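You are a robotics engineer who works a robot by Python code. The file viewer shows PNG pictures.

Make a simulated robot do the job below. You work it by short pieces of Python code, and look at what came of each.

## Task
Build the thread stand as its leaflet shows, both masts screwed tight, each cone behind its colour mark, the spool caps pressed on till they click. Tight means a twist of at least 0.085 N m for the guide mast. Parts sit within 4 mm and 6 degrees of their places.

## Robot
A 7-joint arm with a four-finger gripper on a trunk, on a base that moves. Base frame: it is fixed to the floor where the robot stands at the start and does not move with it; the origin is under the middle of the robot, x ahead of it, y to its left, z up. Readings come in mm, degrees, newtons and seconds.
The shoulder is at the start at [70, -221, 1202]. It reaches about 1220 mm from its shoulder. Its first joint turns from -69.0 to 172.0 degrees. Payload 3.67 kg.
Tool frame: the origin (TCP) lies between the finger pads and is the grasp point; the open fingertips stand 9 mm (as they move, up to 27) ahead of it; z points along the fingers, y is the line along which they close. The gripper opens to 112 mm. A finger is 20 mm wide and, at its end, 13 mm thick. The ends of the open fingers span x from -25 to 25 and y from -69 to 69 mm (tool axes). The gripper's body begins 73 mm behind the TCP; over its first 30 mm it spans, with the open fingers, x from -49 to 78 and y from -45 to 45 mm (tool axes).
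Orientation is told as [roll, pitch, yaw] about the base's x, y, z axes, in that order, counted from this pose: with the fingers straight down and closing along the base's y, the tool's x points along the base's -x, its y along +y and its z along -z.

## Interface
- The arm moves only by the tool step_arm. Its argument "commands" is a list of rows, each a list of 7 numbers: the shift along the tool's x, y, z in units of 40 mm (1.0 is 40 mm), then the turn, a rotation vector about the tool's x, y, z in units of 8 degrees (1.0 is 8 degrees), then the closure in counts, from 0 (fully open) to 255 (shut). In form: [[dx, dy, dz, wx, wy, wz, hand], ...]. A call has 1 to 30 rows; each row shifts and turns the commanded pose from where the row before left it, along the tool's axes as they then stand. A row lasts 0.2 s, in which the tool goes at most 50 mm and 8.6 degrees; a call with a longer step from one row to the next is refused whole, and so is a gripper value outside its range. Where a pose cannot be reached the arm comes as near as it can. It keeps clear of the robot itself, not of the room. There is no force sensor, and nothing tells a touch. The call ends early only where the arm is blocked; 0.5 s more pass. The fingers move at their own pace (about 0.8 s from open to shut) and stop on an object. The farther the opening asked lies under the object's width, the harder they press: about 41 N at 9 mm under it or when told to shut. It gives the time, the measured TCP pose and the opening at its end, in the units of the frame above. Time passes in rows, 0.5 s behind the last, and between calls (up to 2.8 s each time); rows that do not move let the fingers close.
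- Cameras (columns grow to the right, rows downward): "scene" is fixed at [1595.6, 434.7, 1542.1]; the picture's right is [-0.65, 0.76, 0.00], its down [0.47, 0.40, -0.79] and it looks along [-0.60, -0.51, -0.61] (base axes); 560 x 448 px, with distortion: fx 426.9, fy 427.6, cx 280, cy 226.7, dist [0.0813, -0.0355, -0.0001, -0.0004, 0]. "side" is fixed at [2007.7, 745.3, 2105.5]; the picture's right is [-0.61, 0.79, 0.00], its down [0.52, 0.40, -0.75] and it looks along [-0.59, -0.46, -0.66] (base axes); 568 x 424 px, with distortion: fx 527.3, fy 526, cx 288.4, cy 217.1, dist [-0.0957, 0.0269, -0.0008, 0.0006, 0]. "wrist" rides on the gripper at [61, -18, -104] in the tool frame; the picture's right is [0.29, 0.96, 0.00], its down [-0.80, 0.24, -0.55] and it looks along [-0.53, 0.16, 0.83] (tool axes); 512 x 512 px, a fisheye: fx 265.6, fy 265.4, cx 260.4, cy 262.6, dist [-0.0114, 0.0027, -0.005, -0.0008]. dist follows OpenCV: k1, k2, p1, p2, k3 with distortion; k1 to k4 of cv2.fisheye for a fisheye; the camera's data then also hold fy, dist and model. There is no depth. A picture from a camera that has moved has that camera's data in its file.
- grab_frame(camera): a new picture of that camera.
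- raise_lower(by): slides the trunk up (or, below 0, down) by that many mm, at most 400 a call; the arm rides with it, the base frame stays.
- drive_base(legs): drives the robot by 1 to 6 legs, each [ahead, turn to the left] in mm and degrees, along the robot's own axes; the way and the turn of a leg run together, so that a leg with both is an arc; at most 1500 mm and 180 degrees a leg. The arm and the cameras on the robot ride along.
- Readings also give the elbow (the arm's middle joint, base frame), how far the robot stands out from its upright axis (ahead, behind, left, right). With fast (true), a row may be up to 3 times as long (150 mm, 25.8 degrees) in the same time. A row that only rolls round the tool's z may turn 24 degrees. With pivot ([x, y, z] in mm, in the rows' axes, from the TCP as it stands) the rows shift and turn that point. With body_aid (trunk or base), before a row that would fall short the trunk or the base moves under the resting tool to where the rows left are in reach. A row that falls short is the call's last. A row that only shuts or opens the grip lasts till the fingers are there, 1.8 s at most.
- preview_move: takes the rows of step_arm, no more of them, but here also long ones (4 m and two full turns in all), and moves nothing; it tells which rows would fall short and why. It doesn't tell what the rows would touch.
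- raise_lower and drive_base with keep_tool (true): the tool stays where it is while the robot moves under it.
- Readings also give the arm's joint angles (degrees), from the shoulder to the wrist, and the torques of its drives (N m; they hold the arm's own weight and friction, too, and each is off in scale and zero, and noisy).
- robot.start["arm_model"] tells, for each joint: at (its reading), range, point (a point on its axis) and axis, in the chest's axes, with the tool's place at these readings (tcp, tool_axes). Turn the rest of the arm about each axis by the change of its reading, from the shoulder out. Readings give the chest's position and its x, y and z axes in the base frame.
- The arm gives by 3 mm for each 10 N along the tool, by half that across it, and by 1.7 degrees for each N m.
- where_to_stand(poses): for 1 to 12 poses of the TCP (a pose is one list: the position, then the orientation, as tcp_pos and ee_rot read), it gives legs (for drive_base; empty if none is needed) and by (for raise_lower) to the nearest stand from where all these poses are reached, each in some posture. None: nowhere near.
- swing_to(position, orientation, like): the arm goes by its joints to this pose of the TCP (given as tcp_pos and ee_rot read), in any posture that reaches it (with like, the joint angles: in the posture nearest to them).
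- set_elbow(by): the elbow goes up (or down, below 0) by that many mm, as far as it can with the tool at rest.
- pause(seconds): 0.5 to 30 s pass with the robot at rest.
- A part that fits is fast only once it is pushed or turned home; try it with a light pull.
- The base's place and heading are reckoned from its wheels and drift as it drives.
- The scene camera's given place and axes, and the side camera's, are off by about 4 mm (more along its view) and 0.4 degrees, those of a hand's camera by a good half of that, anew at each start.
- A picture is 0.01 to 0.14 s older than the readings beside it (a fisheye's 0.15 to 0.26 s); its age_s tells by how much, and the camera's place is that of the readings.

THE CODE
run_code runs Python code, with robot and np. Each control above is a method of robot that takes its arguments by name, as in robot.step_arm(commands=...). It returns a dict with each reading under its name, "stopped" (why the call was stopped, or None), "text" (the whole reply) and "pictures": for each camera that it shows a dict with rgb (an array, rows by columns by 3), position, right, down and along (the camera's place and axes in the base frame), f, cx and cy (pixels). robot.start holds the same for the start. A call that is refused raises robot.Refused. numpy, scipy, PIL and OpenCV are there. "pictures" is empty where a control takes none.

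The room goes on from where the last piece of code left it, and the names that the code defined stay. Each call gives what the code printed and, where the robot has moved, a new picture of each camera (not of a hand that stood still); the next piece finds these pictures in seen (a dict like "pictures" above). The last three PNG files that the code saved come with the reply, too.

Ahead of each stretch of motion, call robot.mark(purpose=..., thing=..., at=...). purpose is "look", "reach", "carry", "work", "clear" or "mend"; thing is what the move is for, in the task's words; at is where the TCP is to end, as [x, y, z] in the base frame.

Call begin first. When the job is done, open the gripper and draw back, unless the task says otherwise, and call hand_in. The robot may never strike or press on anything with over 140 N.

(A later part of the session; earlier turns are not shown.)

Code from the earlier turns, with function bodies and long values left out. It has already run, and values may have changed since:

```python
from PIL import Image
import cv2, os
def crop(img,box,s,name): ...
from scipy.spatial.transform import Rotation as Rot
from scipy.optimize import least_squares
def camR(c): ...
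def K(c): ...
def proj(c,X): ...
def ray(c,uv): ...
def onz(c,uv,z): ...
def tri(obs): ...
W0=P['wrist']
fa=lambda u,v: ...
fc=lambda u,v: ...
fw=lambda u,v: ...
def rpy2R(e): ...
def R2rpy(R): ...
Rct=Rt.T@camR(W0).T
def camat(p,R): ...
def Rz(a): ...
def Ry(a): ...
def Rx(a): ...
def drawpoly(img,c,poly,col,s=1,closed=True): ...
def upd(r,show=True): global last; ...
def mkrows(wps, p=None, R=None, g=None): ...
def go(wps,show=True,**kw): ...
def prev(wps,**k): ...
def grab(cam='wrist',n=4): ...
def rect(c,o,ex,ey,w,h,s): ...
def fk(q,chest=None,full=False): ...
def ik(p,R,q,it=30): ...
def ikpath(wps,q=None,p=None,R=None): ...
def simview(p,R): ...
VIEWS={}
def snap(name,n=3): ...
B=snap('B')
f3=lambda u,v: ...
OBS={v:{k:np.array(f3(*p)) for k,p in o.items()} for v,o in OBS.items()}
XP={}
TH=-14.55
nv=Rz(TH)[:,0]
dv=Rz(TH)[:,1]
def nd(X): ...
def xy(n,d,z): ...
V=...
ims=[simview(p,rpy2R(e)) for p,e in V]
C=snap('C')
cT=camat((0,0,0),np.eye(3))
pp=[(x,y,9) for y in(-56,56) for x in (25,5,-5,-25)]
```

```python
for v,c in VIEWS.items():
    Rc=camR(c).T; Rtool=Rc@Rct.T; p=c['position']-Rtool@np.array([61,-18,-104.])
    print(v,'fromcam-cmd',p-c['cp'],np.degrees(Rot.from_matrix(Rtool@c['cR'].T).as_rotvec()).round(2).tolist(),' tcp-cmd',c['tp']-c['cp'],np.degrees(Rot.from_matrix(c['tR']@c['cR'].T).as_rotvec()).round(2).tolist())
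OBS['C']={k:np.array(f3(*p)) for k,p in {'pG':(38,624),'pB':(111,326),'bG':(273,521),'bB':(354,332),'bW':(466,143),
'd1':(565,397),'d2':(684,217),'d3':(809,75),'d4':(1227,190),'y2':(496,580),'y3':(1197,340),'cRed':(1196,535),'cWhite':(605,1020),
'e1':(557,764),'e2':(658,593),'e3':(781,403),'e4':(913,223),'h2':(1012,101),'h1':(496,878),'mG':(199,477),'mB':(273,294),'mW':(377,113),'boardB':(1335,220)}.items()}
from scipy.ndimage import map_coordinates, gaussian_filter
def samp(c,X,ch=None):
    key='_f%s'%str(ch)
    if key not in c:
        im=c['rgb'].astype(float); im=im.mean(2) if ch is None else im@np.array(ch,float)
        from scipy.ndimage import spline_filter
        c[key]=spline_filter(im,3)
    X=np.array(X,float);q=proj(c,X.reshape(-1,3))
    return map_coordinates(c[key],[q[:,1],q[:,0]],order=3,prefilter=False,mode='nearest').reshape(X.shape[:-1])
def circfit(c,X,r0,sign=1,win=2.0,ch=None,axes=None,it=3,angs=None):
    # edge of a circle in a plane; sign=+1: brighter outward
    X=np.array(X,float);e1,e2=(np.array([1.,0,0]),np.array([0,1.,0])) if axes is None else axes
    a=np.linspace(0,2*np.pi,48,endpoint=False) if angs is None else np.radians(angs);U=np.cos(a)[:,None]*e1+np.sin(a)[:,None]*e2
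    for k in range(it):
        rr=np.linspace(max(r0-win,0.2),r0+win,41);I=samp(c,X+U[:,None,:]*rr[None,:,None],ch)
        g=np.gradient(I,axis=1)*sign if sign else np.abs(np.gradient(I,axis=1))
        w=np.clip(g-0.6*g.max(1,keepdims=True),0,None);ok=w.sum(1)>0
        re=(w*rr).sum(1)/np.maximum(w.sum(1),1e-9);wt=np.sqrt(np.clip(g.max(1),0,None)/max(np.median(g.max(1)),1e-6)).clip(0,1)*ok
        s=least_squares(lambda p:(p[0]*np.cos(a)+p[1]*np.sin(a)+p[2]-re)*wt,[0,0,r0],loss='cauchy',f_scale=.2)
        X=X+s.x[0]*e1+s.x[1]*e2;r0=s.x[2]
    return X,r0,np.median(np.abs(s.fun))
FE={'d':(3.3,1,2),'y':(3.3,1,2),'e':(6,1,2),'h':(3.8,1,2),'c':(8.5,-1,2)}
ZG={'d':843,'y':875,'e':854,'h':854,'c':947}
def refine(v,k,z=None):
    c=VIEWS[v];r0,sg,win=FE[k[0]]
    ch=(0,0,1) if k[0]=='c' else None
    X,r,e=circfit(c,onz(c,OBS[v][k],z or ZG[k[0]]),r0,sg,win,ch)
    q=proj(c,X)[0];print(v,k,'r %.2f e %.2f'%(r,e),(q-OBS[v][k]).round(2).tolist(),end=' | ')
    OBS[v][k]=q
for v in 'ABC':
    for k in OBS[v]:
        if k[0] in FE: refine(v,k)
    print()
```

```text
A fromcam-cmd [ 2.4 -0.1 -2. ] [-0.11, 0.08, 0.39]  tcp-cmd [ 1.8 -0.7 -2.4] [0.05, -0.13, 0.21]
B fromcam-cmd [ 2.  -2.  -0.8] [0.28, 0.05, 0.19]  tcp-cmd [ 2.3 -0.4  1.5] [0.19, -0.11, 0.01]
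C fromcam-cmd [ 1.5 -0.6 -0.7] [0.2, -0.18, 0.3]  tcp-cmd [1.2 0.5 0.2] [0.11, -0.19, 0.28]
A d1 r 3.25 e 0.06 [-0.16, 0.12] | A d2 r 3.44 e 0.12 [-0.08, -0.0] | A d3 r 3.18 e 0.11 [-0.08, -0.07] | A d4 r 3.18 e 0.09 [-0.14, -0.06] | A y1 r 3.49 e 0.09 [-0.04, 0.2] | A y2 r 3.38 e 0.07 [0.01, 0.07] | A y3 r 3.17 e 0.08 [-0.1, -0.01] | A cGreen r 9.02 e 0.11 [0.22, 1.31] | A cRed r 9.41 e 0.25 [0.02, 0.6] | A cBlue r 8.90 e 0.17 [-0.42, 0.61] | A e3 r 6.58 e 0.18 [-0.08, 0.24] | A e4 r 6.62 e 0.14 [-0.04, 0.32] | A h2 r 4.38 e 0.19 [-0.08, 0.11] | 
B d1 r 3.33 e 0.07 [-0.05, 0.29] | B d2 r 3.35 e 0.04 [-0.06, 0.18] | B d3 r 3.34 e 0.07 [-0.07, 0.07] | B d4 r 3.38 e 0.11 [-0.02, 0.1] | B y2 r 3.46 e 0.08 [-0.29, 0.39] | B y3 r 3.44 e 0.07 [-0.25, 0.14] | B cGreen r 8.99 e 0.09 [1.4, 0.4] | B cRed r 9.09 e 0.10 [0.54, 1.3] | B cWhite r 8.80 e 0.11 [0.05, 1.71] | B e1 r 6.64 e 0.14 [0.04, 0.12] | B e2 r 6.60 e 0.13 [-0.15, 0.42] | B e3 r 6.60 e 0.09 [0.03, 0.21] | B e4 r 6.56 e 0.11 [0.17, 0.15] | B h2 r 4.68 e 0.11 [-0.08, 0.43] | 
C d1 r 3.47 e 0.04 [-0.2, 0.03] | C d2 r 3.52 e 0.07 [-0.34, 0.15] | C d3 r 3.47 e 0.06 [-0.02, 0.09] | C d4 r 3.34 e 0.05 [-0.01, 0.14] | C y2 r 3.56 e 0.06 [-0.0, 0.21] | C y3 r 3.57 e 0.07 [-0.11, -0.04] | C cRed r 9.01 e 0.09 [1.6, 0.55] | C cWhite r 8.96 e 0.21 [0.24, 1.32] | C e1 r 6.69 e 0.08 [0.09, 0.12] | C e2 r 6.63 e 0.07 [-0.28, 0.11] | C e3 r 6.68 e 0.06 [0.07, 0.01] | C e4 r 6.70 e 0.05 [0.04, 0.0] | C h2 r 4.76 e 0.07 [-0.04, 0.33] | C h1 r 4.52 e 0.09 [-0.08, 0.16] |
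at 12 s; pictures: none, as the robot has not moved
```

```python
FE['c']=(6,1,1.8)
for v in 'ABC':
    for k in OBS[v]:
        if k[0]=='c': refine(v,k)
print()
def rodfit(c,P0,P1,r,n=14,win=4,avg=3,verbose=False):
    # silhouette centre of a straight rod: returns centre pixels, lateral offsets, half widths
    P0=np.array(P0,float);P1=np.array(P1,float);a=(P1-P0)/np.linalg.norm(P1-P0);out=[]
    for s in np.linspace(0,1,n):
        X=P0+(P1-P0)*s;l=np.cross(a,X-c['position']);l/=np.linalg.norm(l)
        q=proj(c,X)[0]
        if not(6<q[0]<505 and 4<q[1]<505 and np.hypot(q[0]-260,q[1]-262)<278): continue
        t=np.arange(-(r+win),r+win+.01,.1)
        G=0
        for ch in((1,0,0),(0,1,0),(0,0,1)):
            I=np.mean([samp(c,X+a*o+t[:,None]*l,ch) for o in np.linspace(-avg,avg,5)],0);G=G+np.gradient(I)**2
        G=G**.25
        best=max(((np.interp(o-h,t,G)*np.interp(o+h,t,G),o,h) for o in np.arange(-win+.6,win-.6,.05) for h in np.arange(r-.5,r+.51,.1)))
        out.append((proj(c,X+l*best[1])[0],best[1],best[2],s))
    return out
LINES={}
def pinlines(v,keys='GBWR',XY=None,z0=858,z1=975):
    for k in keys:
        X=XP['b'+k] if XY is None else XY[k]
        o=rodfit(VIEWS[v],[X[0],X[1],z0],[X[0],X[1],z1],2.7)
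        if len(o)<4: continue
        off=np.array([x[1] for x in o]);s=np.array([x[3] for x in o])
        f=least_squares(lambda p:p[0]+p[1]*s-off,[np.median(off),0],loss='cauchy',f_scale=.2)
        ok=np.abs(f.fun)<.35
        LINES[v,k]=np.array([x[0] for x,g in zip(o,ok) if g])
        print(v,k,off.round(1),'r',np.median([x[2] for x in o]).round(2),ok.sum())
for v in 'AB': pinlines(v)
pinlines('C','GBW')
```

```text
A cGreen r 5.64 e 0.08 [-0.03, 0.03] | A cRed r 5.30 e 0.10 [-0.28, 0.27] | A cBlue r 5.42 e 0.13 [-0.47, 0.09] | B cGreen r 5.64 e 0.05 [0.0, -0.1] | B cRed r 5.44 e 0.07 [0.01, 0.21] | B cWhite r 5.50 e 0.12 [-0.19, 0.42] | C cRed r 5.72 e 0.06 [0.15, 0.13] | C cWhite r 5.56 e 0.08 [-0.18, 0.05] | 
A G [-0.2 -0.1 -0.1 -0.1 -0.1 -0.1 -0.1 -1.1 -2.6 -0.3  0.1 -0.   0.1 -0. ] r 2.9 12
A B [-0.4 -0.6 -0.4 -0.4 -0.4 -0.3 -0.4 -0.2 -0.3 -0.2 -0.1 -0.2 -0.2 -0.2] r 2.9 14
A W [-0.4 -0.5 -0.3 -0.4 -0.3 -0.3 -0.3 -0.2 -0.2 -0.1 -0.1 -0.1 -0.1 -0.1] r 2.9 14
A R [-0.4 -0.4 -0.4 -0.3 -0.2 -0.1  0.1  0.1 -0.   0.2  0.3  0.2  0.4  0.4] r 3.0 14
B G [0.3 0.3 0.3 0.2 0.2 0.3 0.3 0.3 0.3 0.3 0.3 0.3 0.4 0.4] r 2.9 14
B B [-0.2  0.2 -0.1 -0.1 -0.  -0.  -0.  -0.1 -0.  -0.  -0.  -0.  -0.3 -0.1] r 2.9 14
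B W [ 0.2  0.2  0.2  0.2 -0.  -0.  -0.  -0.  -0.  -0.1 -0.1 -0.1 -0.2 -0.2] r 2.9 14
B R [ 0.2 -0.  -0.1 -0.2 -0.2 -0.2 -0.3 -0.3 -0.3 -0.4 -0.4 -0.4] r 2.9 12
C G [0.1 0.1 0.1 0.1 0.1 0.1 0.1 0.1 0.2 0.2 0.1 0.1 0.2 0.2] r 2.9 14
C B [0.4 0.4 0.3 0.4 0.6 0.3 0.4 0.4 0.4 0.3 0.3 0.3 0.4 0.4] r 2.9 14
C W [0.8 0.8 0.8 0.7 0.7 0.8 0.7 0.6 0.6] r 2.9 9
at 12 s; pictures: none, as the robot has not moved
```

```python
pnom=np.array([60.8,-18.2,-104.]);
def toolprior(c):
    Rt1=camR(c).T@Rct.T;p1=c['position']-Rt1@pnom
    Rm=Rot.from_matrix([Rt1,c['tR']]).mean().as_matrix()
    return (p1+c['tp'])/2,Rm
def mkcam(c,p,R,E):
    d=dict(c);M=R@Rot.from_rotvec(np.radians(E[3:])).as_matrix()@Rct
    d['position']=p+R@(pnom+E[:3]);d['right'],d['down'],d['along']=M[:,0],M[:,1],M[:,2];d['Tp']=p;d['TR']=R;return d
SIG={'d':.15,'y':.15,'e':.15,'h':.25,'c':.25,'p':.4,'b':.8,'s':.8,'m':.5}
PINI={'G':-120,'B':-40,'W':40,'R':120}
def basept(b,u,w,z): # b=(x,y,theta): u along the base (left +), w away from robot
    return np.r_[np.array(b[:2])+(Rz(b[2])@[w,u,0])[:2],z]
E=np.zeros(6);CAM={}
BASE=np.array([*xy(902.4,11.8,0)[:2],TH]);HZ={'base':848.,'pin':981.,'stud':857.}
PADOBS=[]
def ba(views,free_extra=True,verbose=True):
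    global E,BASE
    keys=sorted({k for v in views for k in OBS[v] if k[0] in 'dyehck' and sum(k in OBS[w] for w in views)>=1})
    grp=lambda k:{'h':'e'}.get(k[0],k[0])
    groups=sorted({grp(k) for k in keys})
    for k in keys:
        if k not in XP:
            v=[v for v in views if k in OBS[v]][0];XP[k]=onz(CAM.get(v,VIEWS[v]),OBS[v][k],ZG[k[0]])
    pri={v:toolprior(VIEWS[v]) for v in views}
    x0=np.r_[E,BASE,HZ['base'],HZ['pin'],HZ['stud'],43.8,np.zeros(6*len(views)),[ZG[g] for g in groups],np.concatenate([XP[k][:2] for k in keys])]
    def unpack(x):
        Ex=x[:6];b=x[6:9];hz=x[9:13];o=13;cams={}
        for v in views:
            cams[v]=mkcam(VIEWS[v],pri[v][0]+x[o:o+3],Rot.from_rotvec(np.radians(x[o+3:o+6])).as_matrix()@pri[v][1],Ex);o+=6
        zg=dict(zip(groups,x[o:o+len(groups)]));o+=len(groups)
        pt={k:np.r_[x[o+2*i:o+2*i+2],zg[grp(k)]] for i,k in enumerate(keys)}
        for k,u in PINI.items():
            pt['p'+k]=basept(b,u,0,hz[1]);pt['b'+k]=basept(b,u,0,hz[0]);pt['m'+k]=basept(b,u,-hz[3],hz[0]+.3)
        pt['s1']=basept(b,-185,0,hz[2]);pt['s2']=basept(b,185,0,hz[2])
        return Ex,b,hz,cams,zg,pt
    def res(x,det=None):
        Ex,b,hz,cams,zg,pt=unpack(x);r=[Ex[:3]/1.5,Ex[3:]/.2]
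        for i,v in enumerate(views):
            r+= [x[13+6*i:16+6*i]/.7,x[16+6*i:19+6*i]/.1]
            ks=[k for k in OBS[v] if k in pt]
            e=proj(cams[v],[pt[k] for k in ks])-np.array([OBS[v][k] for k in ks])
            r.append((e/np.array([SIG.get(k[0],.3) for k in ks])[:,None]).ravel())
            if det is not None: det[v]={k:tuple(ee.round(1).tolist()) for k,ee in zip(ks,e)}
            for k in PINI:
                if (v,k) in LINES and len(LINES[v,k]):
                    nrm=np.cross([0,0,1.],pt['p'+k]-cams[v]['position']);nrm/=np.linalg.norm(nrm)
                    e=ray(cams[v],LINES[v,k])@nrm*265.6;r.append(e/.25)
                    if det is not None: det[v]['L'+k]=round(float(e.mean()),2)
        for X,uv,sg in PADOBS:
            r.append((proj(mkcam(W0,np.zeros(3),np.eye(3),Ex),X)[0]-uv)/sg)
        return np.concatenate(r)
    s=least_squares(res,x0,loss='soft_l1',f_scale=1.5,x_scale=1.)
    Ex,b,hz,cams,zg,pt=unpack(s.x);E=Ex.copy();BASE=b.copy();HZ.update(base=hz[0],pin=hz[1],stud=hz[2]);CAM.update(cams);XP.update(pt)
    for g in zg: ZG[g]=zg[g]
    ZG['h']=ZG.get('e')
    cov=np.linalg.inv(s.jac.T@s.jac);sd=np.sqrt(np.diag(cov))
    print('E',E.round(2).tolist(),'sd',sd[:6].round(2).tolist());print('base',b.round(2).tolist(),hz,'sd',sd[6:13].round(2).tolist(),{g:round(z,1) for g,z in zg.items()})
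    det={};res(s.x,det)
    for i,v in enumerate(views):
        print(v,'dpose',s.x[13+6*i:19+6*i].round(2).tolist(),'true-cmd',cams[v]['Tp']-VIEWS[v]['cp'],np.degrees(Rot.from_matrix(cams[v]['TR']@VIEWS[v]['cR'].T).as_rotvec()).round(2).tolist())
        if verbose: print('   ',det[v])
ba('ABC')
for k in sorted(XP): print(k,nd(XP[k]),end='; ')
```

```text
E [-0.02, -0.8, 0.26, -0.22, 0.11, 0.07] sd [0.91, 0.9, 1.49, 0.08, 0.07, 0.19]
base [876.05, -214.45, -14.78] [848.5 981.3 857.   43.8] sd [0.91, 0.87, 0.19, 1.63, 1.56, 2.02, 0.26] {'c': np.float64(946.8), 'd': np.float64(843.0), 'e': np.float64(852.4), 'y': np.float64(871.4)}
A dpose [0.21, 0.1, 0.2, 0.05, -0.05, 0.03] true-cmd [ 2.3 -0.2 -2. ] [0.02, -0.08, 0.33]
    {'pG': (-0.2, 0.1), 'pB': (0.1, -0.2), 'pW': (-0.1, 0.2), 'pR': (-0.2, -0.1), 'bG': (0.8, 0.0), 'bB': (0.2, -0.1), 'bW': (-0.1, -0.2), 'bR': (-0.5, 0.6), 's1': (-0.5, 0.0), 's2': (0.1, -0.0), 'd1': (0.1, -0.0), 'd2': (-0.0, -0.1), 'd3': (-0.1, 0.1), 'd4': (0.1, -0.0), 'y1': (0.0, 0.0), 'y2': (0.0, -0.0), 'y3': (-0.0, 0.1), 'cGreen': (-0.1, -0.1), 'cRed': (0.2, 0.1), 'cBlue': (0.0, 0.0), 'e3': (-0.0, -0.0), 'e4': (0.1, 0.1), 'h2': (-0.1, 0.1), 'mG': (-0.2, -0.2), 'mB': (-0.1, 0.1), 'mW': (-0.3, 0.1), 'mR': (-0.4, 0.2), 'LG': 0.01, 'LB': 0.01, 'LW': -0.01, 'LR': -0.01}
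B dpose [-0.52, -0.44, 0.15, 0.05, 0.02, -0.01] true-cmd [ 1.7 -1.5  0.5] [0.29, -0.01, 0.09]
    {'pG': (0.1, -0.2), 'pB': (-0.1, 0.1), 'pW': (0.1, 0.1), 'bG': (0.2, -0.1), 'bB': (-0.1, -0.1), 'bW': (-0.4, 0.1), 'bR': (-0.6, 0.2), 's1': (1.1, -0.4), 's2': (0.5, -0.5), 'd1': (-0.0, 0.0), 'd2': (0.0, 0.1), 'd3': (0.0, -0.0), 'd4': (-0.0, 0.0), 'y2': (-0.0, 0.0), 'y3': (0.0, -0.1), 'cGreen': (0.1, -0.0), 'cRed': (-0.0, 0.0), 'cWhite': (0.0, -0.0), 'e1': (-0.0, 0.0), 'e2': (0.0, -0.0), 'e3': (0.1, 0.0), 'e4': (-0.0, 0.0), 'h2': (-0.0, -0.0), 'mG': (0.2, -0.1), 'mB': (-0.2, 0.1), 'mW': (-0.1, 0.0), 'LG': 0.03, 'LB': -0.03, 'LW': 0.01, 'LR': -0.02}
C dpose [0.27, 0.32, -0.36, -0.0, 0.03, -0.01] true-cmd [ 1.7  0.4 -0.6] [0.15, -0.16, 0.27]
    {'pG': (-0.0, -0.3), 'pB': (-0.1, 0.2), 'bG': (0.4, -0.3), 'bB': (0.2, 0.3), 'bW': (-0.2, 0.5), 'd1': (0.0, 0.0), 'd2': (-0.0, -0.0), 'd3': (-0.0, -0.1), 'd4': (0.0, 0.0), 'y2': (-0.0, 0.0), 'y3': (-0.0, 0.0), 'cRed': (-0.1, 0.0), 'cWhite': (-0.0, 0.0), 'e1': (0.0, -0.0), 'e2': (-0.0, 0.0), 'e3': (-0.0, -0.0), 'e4': (-0.1, 0.0), 'h2': (0.0, -0.1), 'h1': (0.0, -0.0), 'mG': (0.1, 0.1), 'mB': (-0.1, 0.1), 'mW': (-0.2, -0.4), 'LG': -0.05, 'LB': 0.04, 'LW': 0.04}
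bB [901.7 -27.5 848.5]; bG [ 901.3 -107.5  848.5]; bR [902.3 132.5 848.5]; bW [902.   52.5 848.5]; baseB [944.2 218.  839.7]; baseD [ 846.4 -195.9  845.9]; boardB [1190.7  253.3  829.2]; cBlue [ 989.7 -237.   946.8]; cGreen [1003.4  214.9  946.8]; cRed [1154.2   58.2  946.8]; cWhite [1102.1 -161.5  946.8]; d1 [986.9 -14.3 843. ]; d2 [987.3  62.6 843. ]; d3 [991.3 135.1 843. ]; d4 [1138.9  208.4  843. ]; e1 [1052.9 -137.4  852.4]; e2 [1053.   -57.6  852.4]; e3 [1053.2   22.5  852.4]; e4 [1053.4  102.4  852.4]; h1 [1052.6 -202.4  852.4]; h2 [1053.6  167.6  852.4]; m1b [1168.7  -19.1  833.8]; m2b [1109.5  159.8  852.3]; mB [857.8 -27.3 848.8]; mG [ 857.5 -107.3  848.8]; mR [858.5 132.7 848.8]; mW [858.2  52.7 848.8]; pB [901.7 -27.5 981.3]; pG [ 901.3 -107.5  981.3]; pR [902.3 132.5 981.3]; pW [902.   52.5 981.3]; s1 [ 901.1 -172.5  857. ]; s2 [902.6 197.5 857. ]; y1 [ 986.9 -135.2  871.4]; y2 [1002.1  -76.5  871.4]; y3 [1152.6  130.7  871.4];
at 12 s; pictures: none, as the robot has not moved
```

```python
def zoom(c,box,s,name=None,gam=1,marks=None,polys=None):
    img=c['rgb'] if isinstance(c,dict) else c
    M=np.array([[1/s,0,box[0]+.5/s-.5],[0,1/s,box[1]+.5/s-.5]])
    im=cv2.warpAffine(img,M,(int((box[2]-box[0])*s),int((box[3]-box[1])*s)),flags=cv2.INTER_CUBIC|cv2.WARP_INVERSE_MAP)
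    im=(255*(im/255.)**gam).astype(np.uint8)
    tf=lambda q:(np.array(q)-box[:2]+.5)*s-.5
    for q in (marks if marks is not None else []):
        cv2.drawMarker(im,tuple(int(round(x)) for x in tf(q)),(255,0,255),cv2.MARKER_CROSS,9,1)
    for pl,col in (polys or []):
        cv2.polylines(im,[np.round(tf(proj(c,pl))*16).astype(np.int32)],False,col,1,cv2.LINE_AA,4)
    if name: Image.fromarray(im).save(name)
    return im
def unz(box,s,uv): return (np.array(uv,float)+.5)/s-.5+box[:2]
zoom(W0,(70,155,170,295),8,'a.png',.7);zoom(W0,(335,225,455,385),8,'b.png',.7)
crop(seen['scene']['rgb'],(140,70,250,190),8,'c.png')
```

```text
at 12 s; pictures: a.png, b.png, c.png
```

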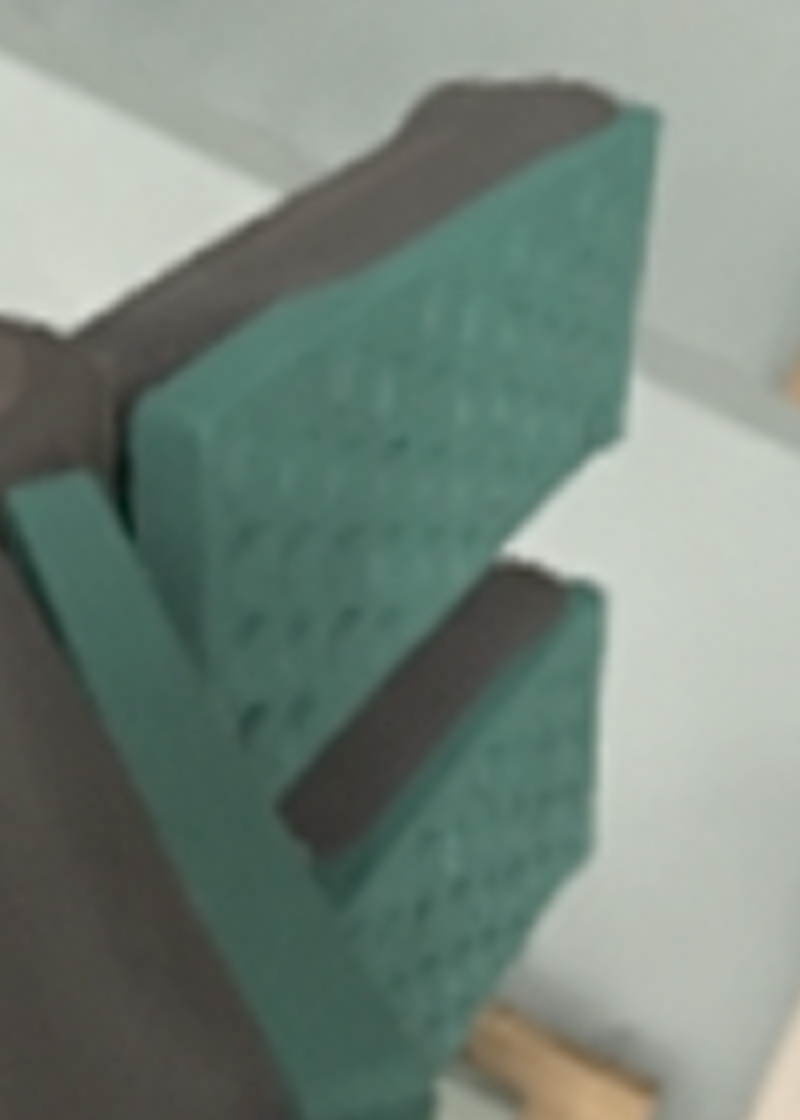

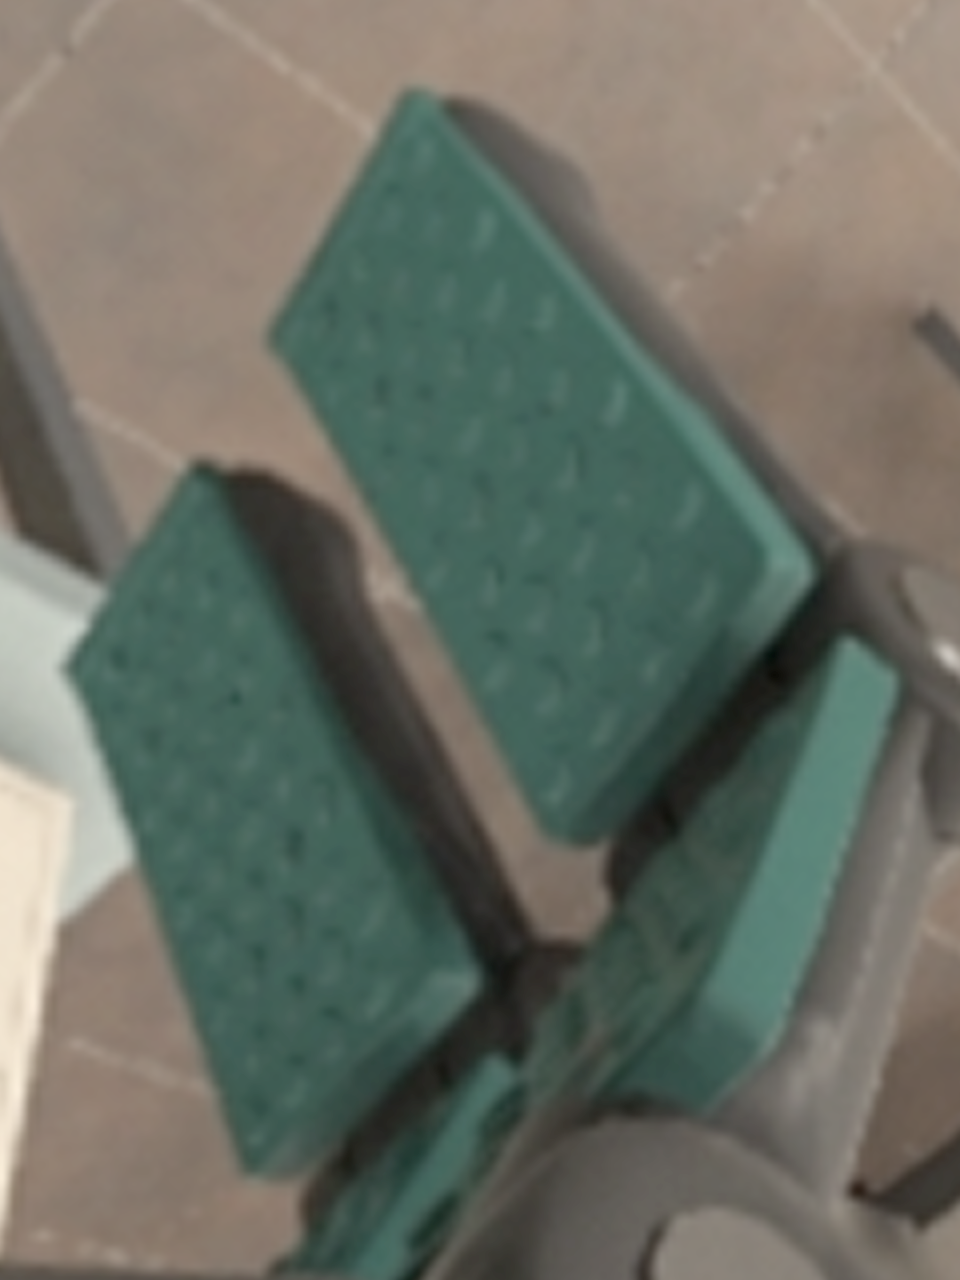

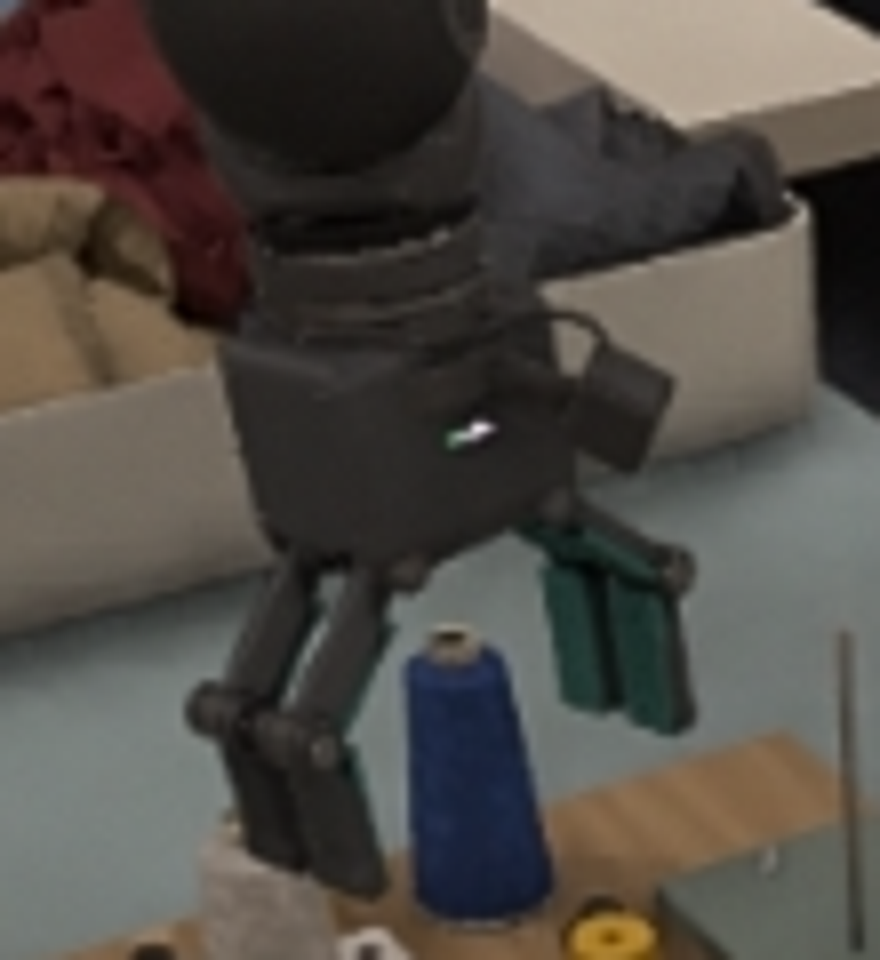

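```python
bL=np.array([70,155,170,295]);bR=np.array([335,225,455,385])
pc=[unz(bL,8,p) for p in[(661,112),(623,439),(606,592),(592,857)]]+[unz(bR,8,p) for p in[(407,88),(267,341),(196,463),(63,668)]]
def padres(x,Er=None):
    Ex=np.r_[x[:2],0,E[3:]];c=mkcam(W0,np.zeros(3),np.eye(3),Ex)
    X=[(xx,s*x[2],x[3]) for s in(-1,1) for xx in (x[4],x[5],-x[5],-x[4])]
    return (proj(c,X)-np.array(pc)).ravel()
s=least_squares(lambda x:np.r_[padres(x),(x[2]-56)*10],[0,0,56,9,25,5]);print(s.x.round(2).tolist(),s.fun.round(2))
s=least_squares(lambda x:np.r_[padres(x),(x[4]-25)*10],[0,0,56,9,25,5]);print(s.x.round(2).tolist(),s.fun.round(2))
c=mkcam(W0,np.zeros(3),np.eye(3),np.r_[s.x[:2],0,E[3:]])
def onplane(c,uv,p0,nrm):
    v=ray(c,uv);t=((np.array(p0)-c['position'])@nrm)/(v@nrm);return (c['position']+v*t[:,None]).squeeze()
print(onplane(c,[unz(bR,8,p) for p in[(768,548),(555,835),(432,980),(243,1165)]],(0,56,0),np.array([0,1.,0])),onplane(c,[unz(bL,8,(200,425))],(0,-56,0),np.array([0,1.,0])))
```

```text
[-1.0, -0.75, 56.0, 2.52, 24.72, 5.11] [-0.2  0.5 -0.3  0.3  0.1  0.4  0.   0.3  0.2 -0.5 -0.  -0.4 -0.1 -0.6  0.3 -0.2  0. ]
[-0.32, -0.96, 56.64, 3.73, 25.0, 5.17] [-0.2  0.5 -0.3  0.3  0.1  0.4  0.   0.3  0.2 -0.5 -0.  -0.4 -0.1 -0.6  0.3 -0.2  0. ]
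[[ 25.8  56.  -42.2]
 [  7.2  56.  -42.6]
 [ -4.1  56.  -42.7]
 [-22.7  56.  -41.6]] [ 27.1 -56.  -44.7]
at 12 s; pictures: none, as the robot has not moved
```

```python
PADOBS=[]
# camera x,y from pad symmetry enter as priors through pad corners (tip z follows camera z)
_ba_src=None
def padterm(Ex):
    c=mkcam(W0,np.zeros(3),np.eye(3),Ex)
    X=[(xx,s*56.2,2.9+Ex[2]) for s in(-1,1) for xx in (24.8,5.1,-5.1,-24.8)]
    return X
PADOBS=[(X,uv,.5) for X,uv in zip(padterm(np.array([0,0,1.])),pc)]
ba('ABC',verbose=False)
for k in ('boardB','baseB','baseD'):
    X,e=tri([(CAM[v],OBS[v][k]) for v in 'ABC' if k in OBS[v]]);print(k,nd(X),e)
def top(c,n0,n1,d0,d1,z,s):
    # as seen from the robot: right = -d, up = +n
    return rect(c,xy(n1,d1,z),-dv,-nv,d1-d0,n1-n0,s)
ims=[top(CAM[v],1080,1200,-280,190,844,3.2) for v in 'BC']
Image.fromarray(np.vstack(ims)).save('a.png')
for v in 'ABC':
    o=rodfit(CAM[v],xy(1114,-50,844),xy(1114,150,844),7.5,n=11);print(v,[(round(x[1],1),round(x[2],1)) for x in o])
zoom(CAM['C'],(240,190,340,250),12,'b.png');zoom(CAM['C'],(330,50,400,110),12,'c.png')
```

```text
Traceback (most recent call last):
  File "code20", line 9, in <module>
    PADOBS=[(X,uv,.5) for X,uv in zip(padterm(np.array([0,0,1.])),pc)]
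                                      ~~~~~~~^^^^^^^^^^^^^^^^^^^^
  File "code20", line 6, in padterm
    c=mkcam(W0,np.zeros(3),np.eye(3),Ex)
  File "code17", line 8, in mkcam
    d=dict(c);M=R@Rot.from_rotvec(np.radians(E[3:])).as_matrix()@Rct
                  ~~~~~~~~~~~~~~~^^^^^^^^^^^^^^^^^^^
ValueError: Expected `rot_vec` to have shape (3,) or (N, 3), got (0,)
at 12 s; pictures: none, as the robot has not moved
```

```python
PADOBS=[(X,uv,.5) for X,uv in zip([(xx,s*56.2,3.9) for s in(-1,1) for xx in (24.8,5.1,-5.1,-24.8)],pc)]
ba('ABC',verbose=False)
for k in ('boardB','baseB','baseD'):
    X,e=tri([(CAM[v],OBS[v][k]) for v in 'ABC' if k in OBS[v]]);print(k,nd(X),e)
def top(c,n0,n1,d0,d1,z,s):
    # as seen from the robot: right = -d, up = +n
    return rect(c,xy(n1,d1,z),-dv,-nv,d1-d0,n1-n0,s)
ims=[top(CAM[v],1080,1200,-280,190,844,3.2) for v in 'BC']
Image.fromarray(np.vstack(ims)).save('a.png')
for v in 'ABC':
    o=rodfit(CAM[v],xy(1114,-50,844),xy(1114,150,844),7.5,n=11);print(v,[(float(round(x[1],1)),float(round(x[2],1))) for x in o])
zoom(CAM['C'],(240,190,340,250),12,'b.png');zoom(CAM['C'],(330,50,400,110),12,'c.png');
```

```text
E [-0.8, -0.93, 0.98, -0.2, 0.11, -0.06] sd [0.19, 0.25, 0.21, 0.08, 0.07, 0.09]
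base [876.53, -215.25, -14.66] [847.8 980.6 856.3  43.8] sd [0.51, 0.51, 0.11, 0.7, 0.52, 1.38, 0.26] {'c': np.float64(946.1), 'd': np.float64(842.3), 'e': np.float64(851.7), 'y': np.float64(870.7)}
A dpose [-0.3, -0.14, 0.11, 0.07, -0.06, 0.01] true-cmd [ 1.8 -0.4 -2.1] [0.04, -0.09, 0.32]
B dpose [-0.43, -0.34, 0.15, 0.06, 0.0, -0.03] true-cmd [ 1.8 -1.4  0.5] [0.3, -0.03, 0.07]
C dpose [0.89, 0.52, -0.26, 0.0, 0.02, -0.03] true-cmd [ 2.3  0.6 -0.5] [0.15, -0.16, 0.26]
boardB [1190.9  253.7  830.3] [array([-0.1, -0.1]), array([0.4, 0.1]), array([-0.2,  0.1])]
baseB [944.4 218.2 840.7] [array([-0.1, -0.1]), array([0.1, 0.1])]
baseD [ 846.8 -194.7  844.4] [array([-0.1, -0. ]), array([ 0.1, -0. ])]
A [(3.3, 7.0), (-1.6, 8.0), (-2.1, 8.0), (-2.0, 8.0), (-1.5, 8.0), (-1.2, 8.0), (-1.4, 8.0), (-1.6, 8.0), (-1.7, 7.8), (-1.7, 7.4), (-1.7, 7.7)]
B [(0.6, 8.0), (0.5, 8.0), (0.5, 8.0), (0.4, 8.0), (0.3, 8.0), (0.2, 8.0), (0.1, 8.0), (-0.1, 8.0), (-0.0, 8.0), (-0.0, 8.0), (-0.2, 8.0)]
C [(3.3, 7.9), (3.3, 7.9), (3.3, 8.0), (3.3, 7.9), (3.3, 8.0), (3.3, 8.0), (3.3, 8.0), (3.1, 8.0), (3.1, 8.0), (3.1, 8.0), (3.1, 8.0)]
at 12 s; pictures: a.png, b.png, c.png
```

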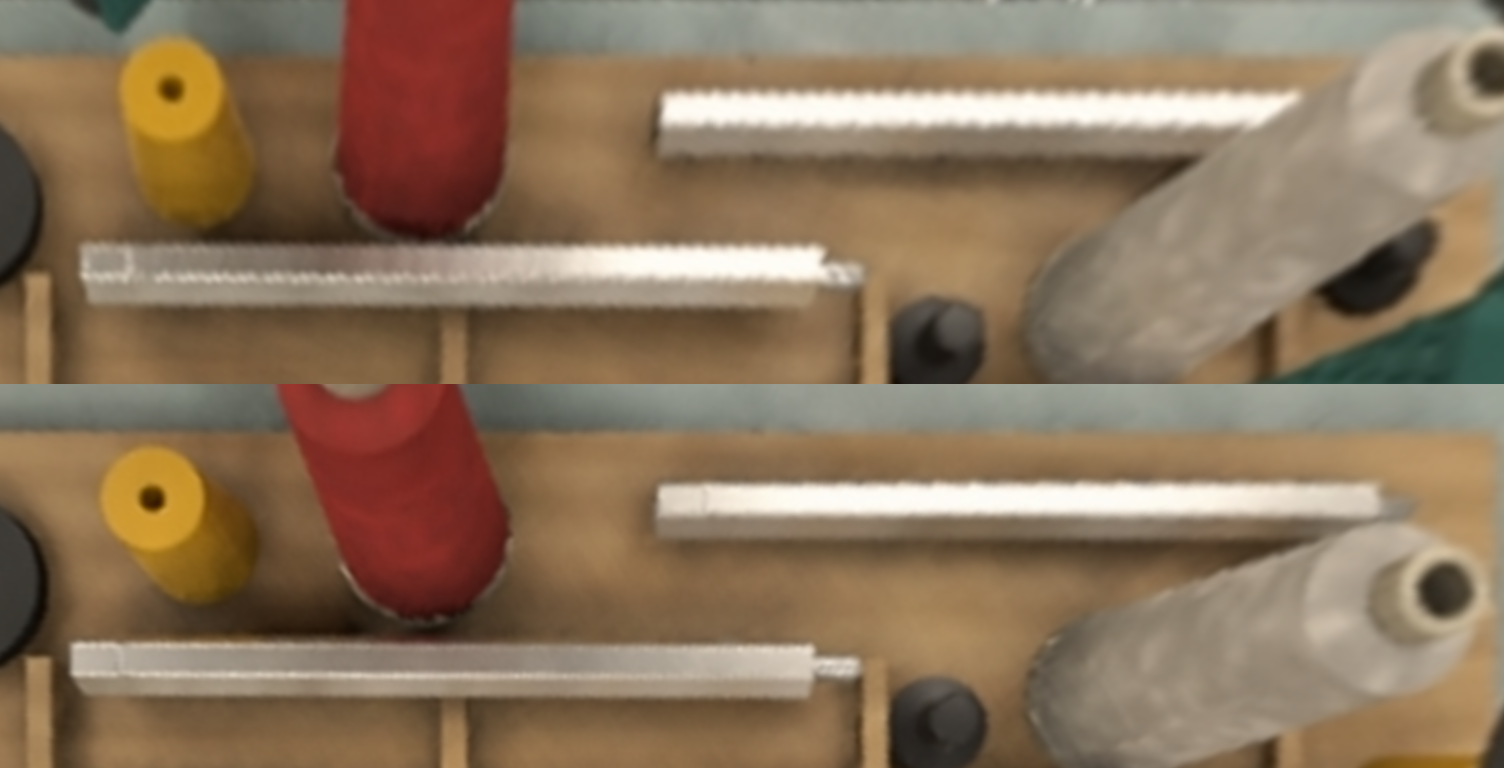

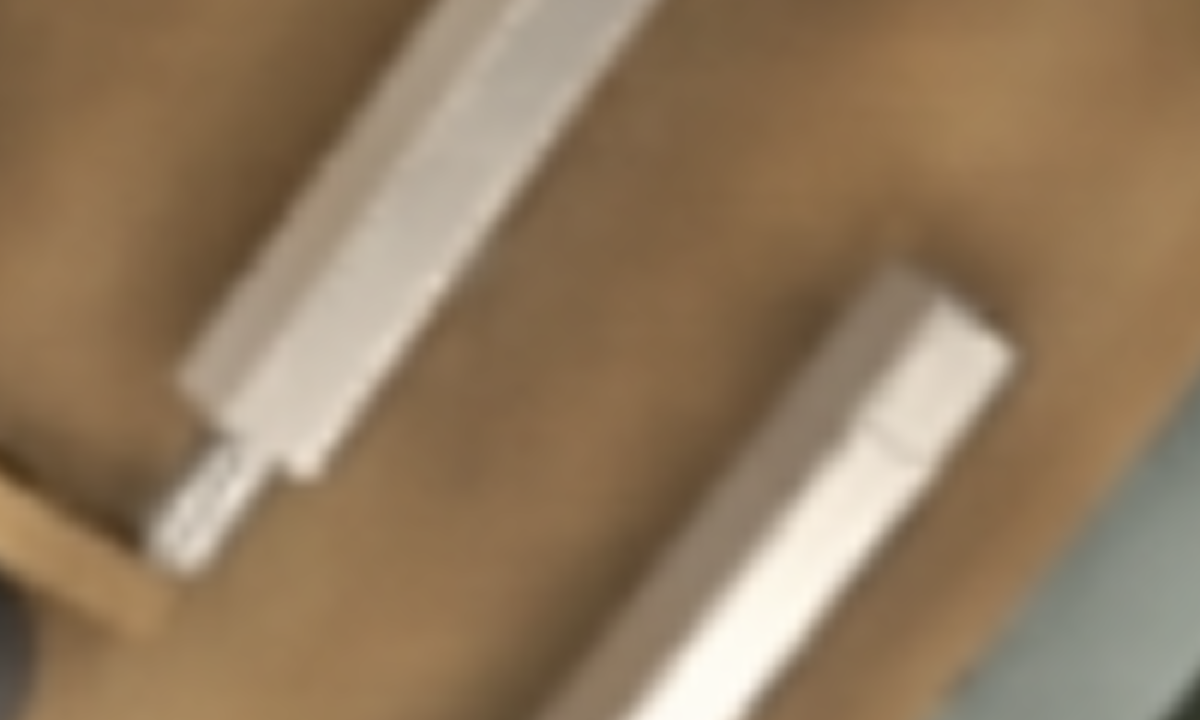

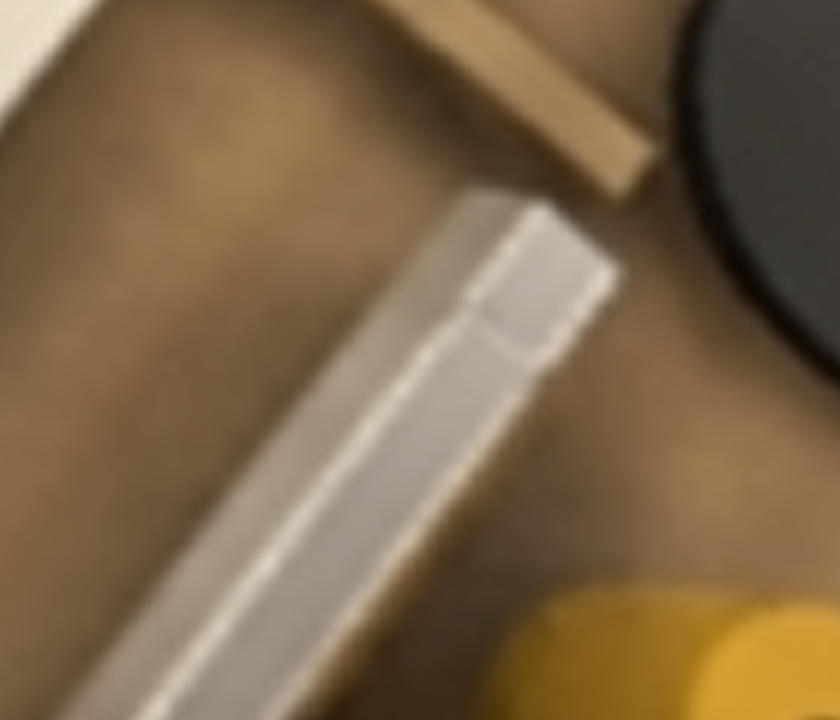

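```python
def best_z(n0,n1,d0,d1,views='BC',zs=np.arange(826,866,1.)):
    out=[]
    for z in zs:
        ims=[top(CAM[v],n0,n1,d0,d1,z,2).astype(float) for v in views]
        f=[(i[...,2]/i.sum(2)) for i in ims]
        out.append(np.corrcoef(f[0].ravel(),f[1].ravel())[0,1])
    return zs[np.argmax(out)],round(max(out),3)
for nm,b in {'m2 bottom':(1095,1125,140,170),'m2 mid':(1095,1125,70,100),'m2 top':(1095,1125,-78,-40),'m1 bottom':(1150,1190,-40,0),'m1 mid':(1150,1190,-120,-80)}.items(): print(nm,best_z(*b))
def best_z2(n0,n1,d0,d1,views='BC',zs=np.arange(822,866,1.)):
    out=[]
    for z in zs:
        f=[top(CAM[v],n0,n1,d0,d1,z,2).astype(float).sum(2) for v in views];f=[x-gaussian_filter(x,8) for x in f]
        out.append(np.corrcoef(f[0].ravel(),f[1].ravel())[0,1])
    return zs[np.argmax(out)],round(max(out),3)
for nm,b in {'rail L':(1075,1120,168,185),'rail M':(1070,1095,38,58),'board':(1070,1095,-60,20),'board2':(1005,1030,0,120),'board edge':(1180,1200,150,240)}.items(): print(nm,best_z2(*b))
ims=[top(CAM[v],1020,1200,-280,200,z,3.1) for v,z in (('B',850),('C',850))]
Image.fromarray(np.vstack(ims)).save('a.png')
Sx=grab('scene',6);zoom(Sx,(135,175,275,300),9,'b.png',.8)
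Dx=grab('side',6);zoom(Dx,(170,180,280,285),11,'c.png',.8);
```

```text
m2 bottom (np.float64(855.0), np.float64(0.914))
m2 mid (np.float64(854.0), np.float64(0.926))
m2 top (np.float64(857.0), np.float64(0.919))
m1 bottom (np.float64(845.0), np.float64(0.9))
m1 mid (np.float64(846.0), np.float64(0.904))
rail L (np.float64(844.0), np.float64(0.942))
rail M (np.float64(843.0), np.float64(0.956))
board (np.float64(843.0), np.float64(0.709))
board2 (np.float64(837.0), np.float64(0.835))
board edge (np.float64(831.0), np.float64(0.637))
scene frame std 0.6631744 pos [array([1595.6,  434.7, 1542.1]), array([1595.6,  434.7, 1542.1])]
side frame std 0.66313565 pos [array([2007.7,  745.3, 2105.5]), array([2007.7,  745.3, 2105.5])]
at 12 s; pictures: a.png, b.png, c.png
```

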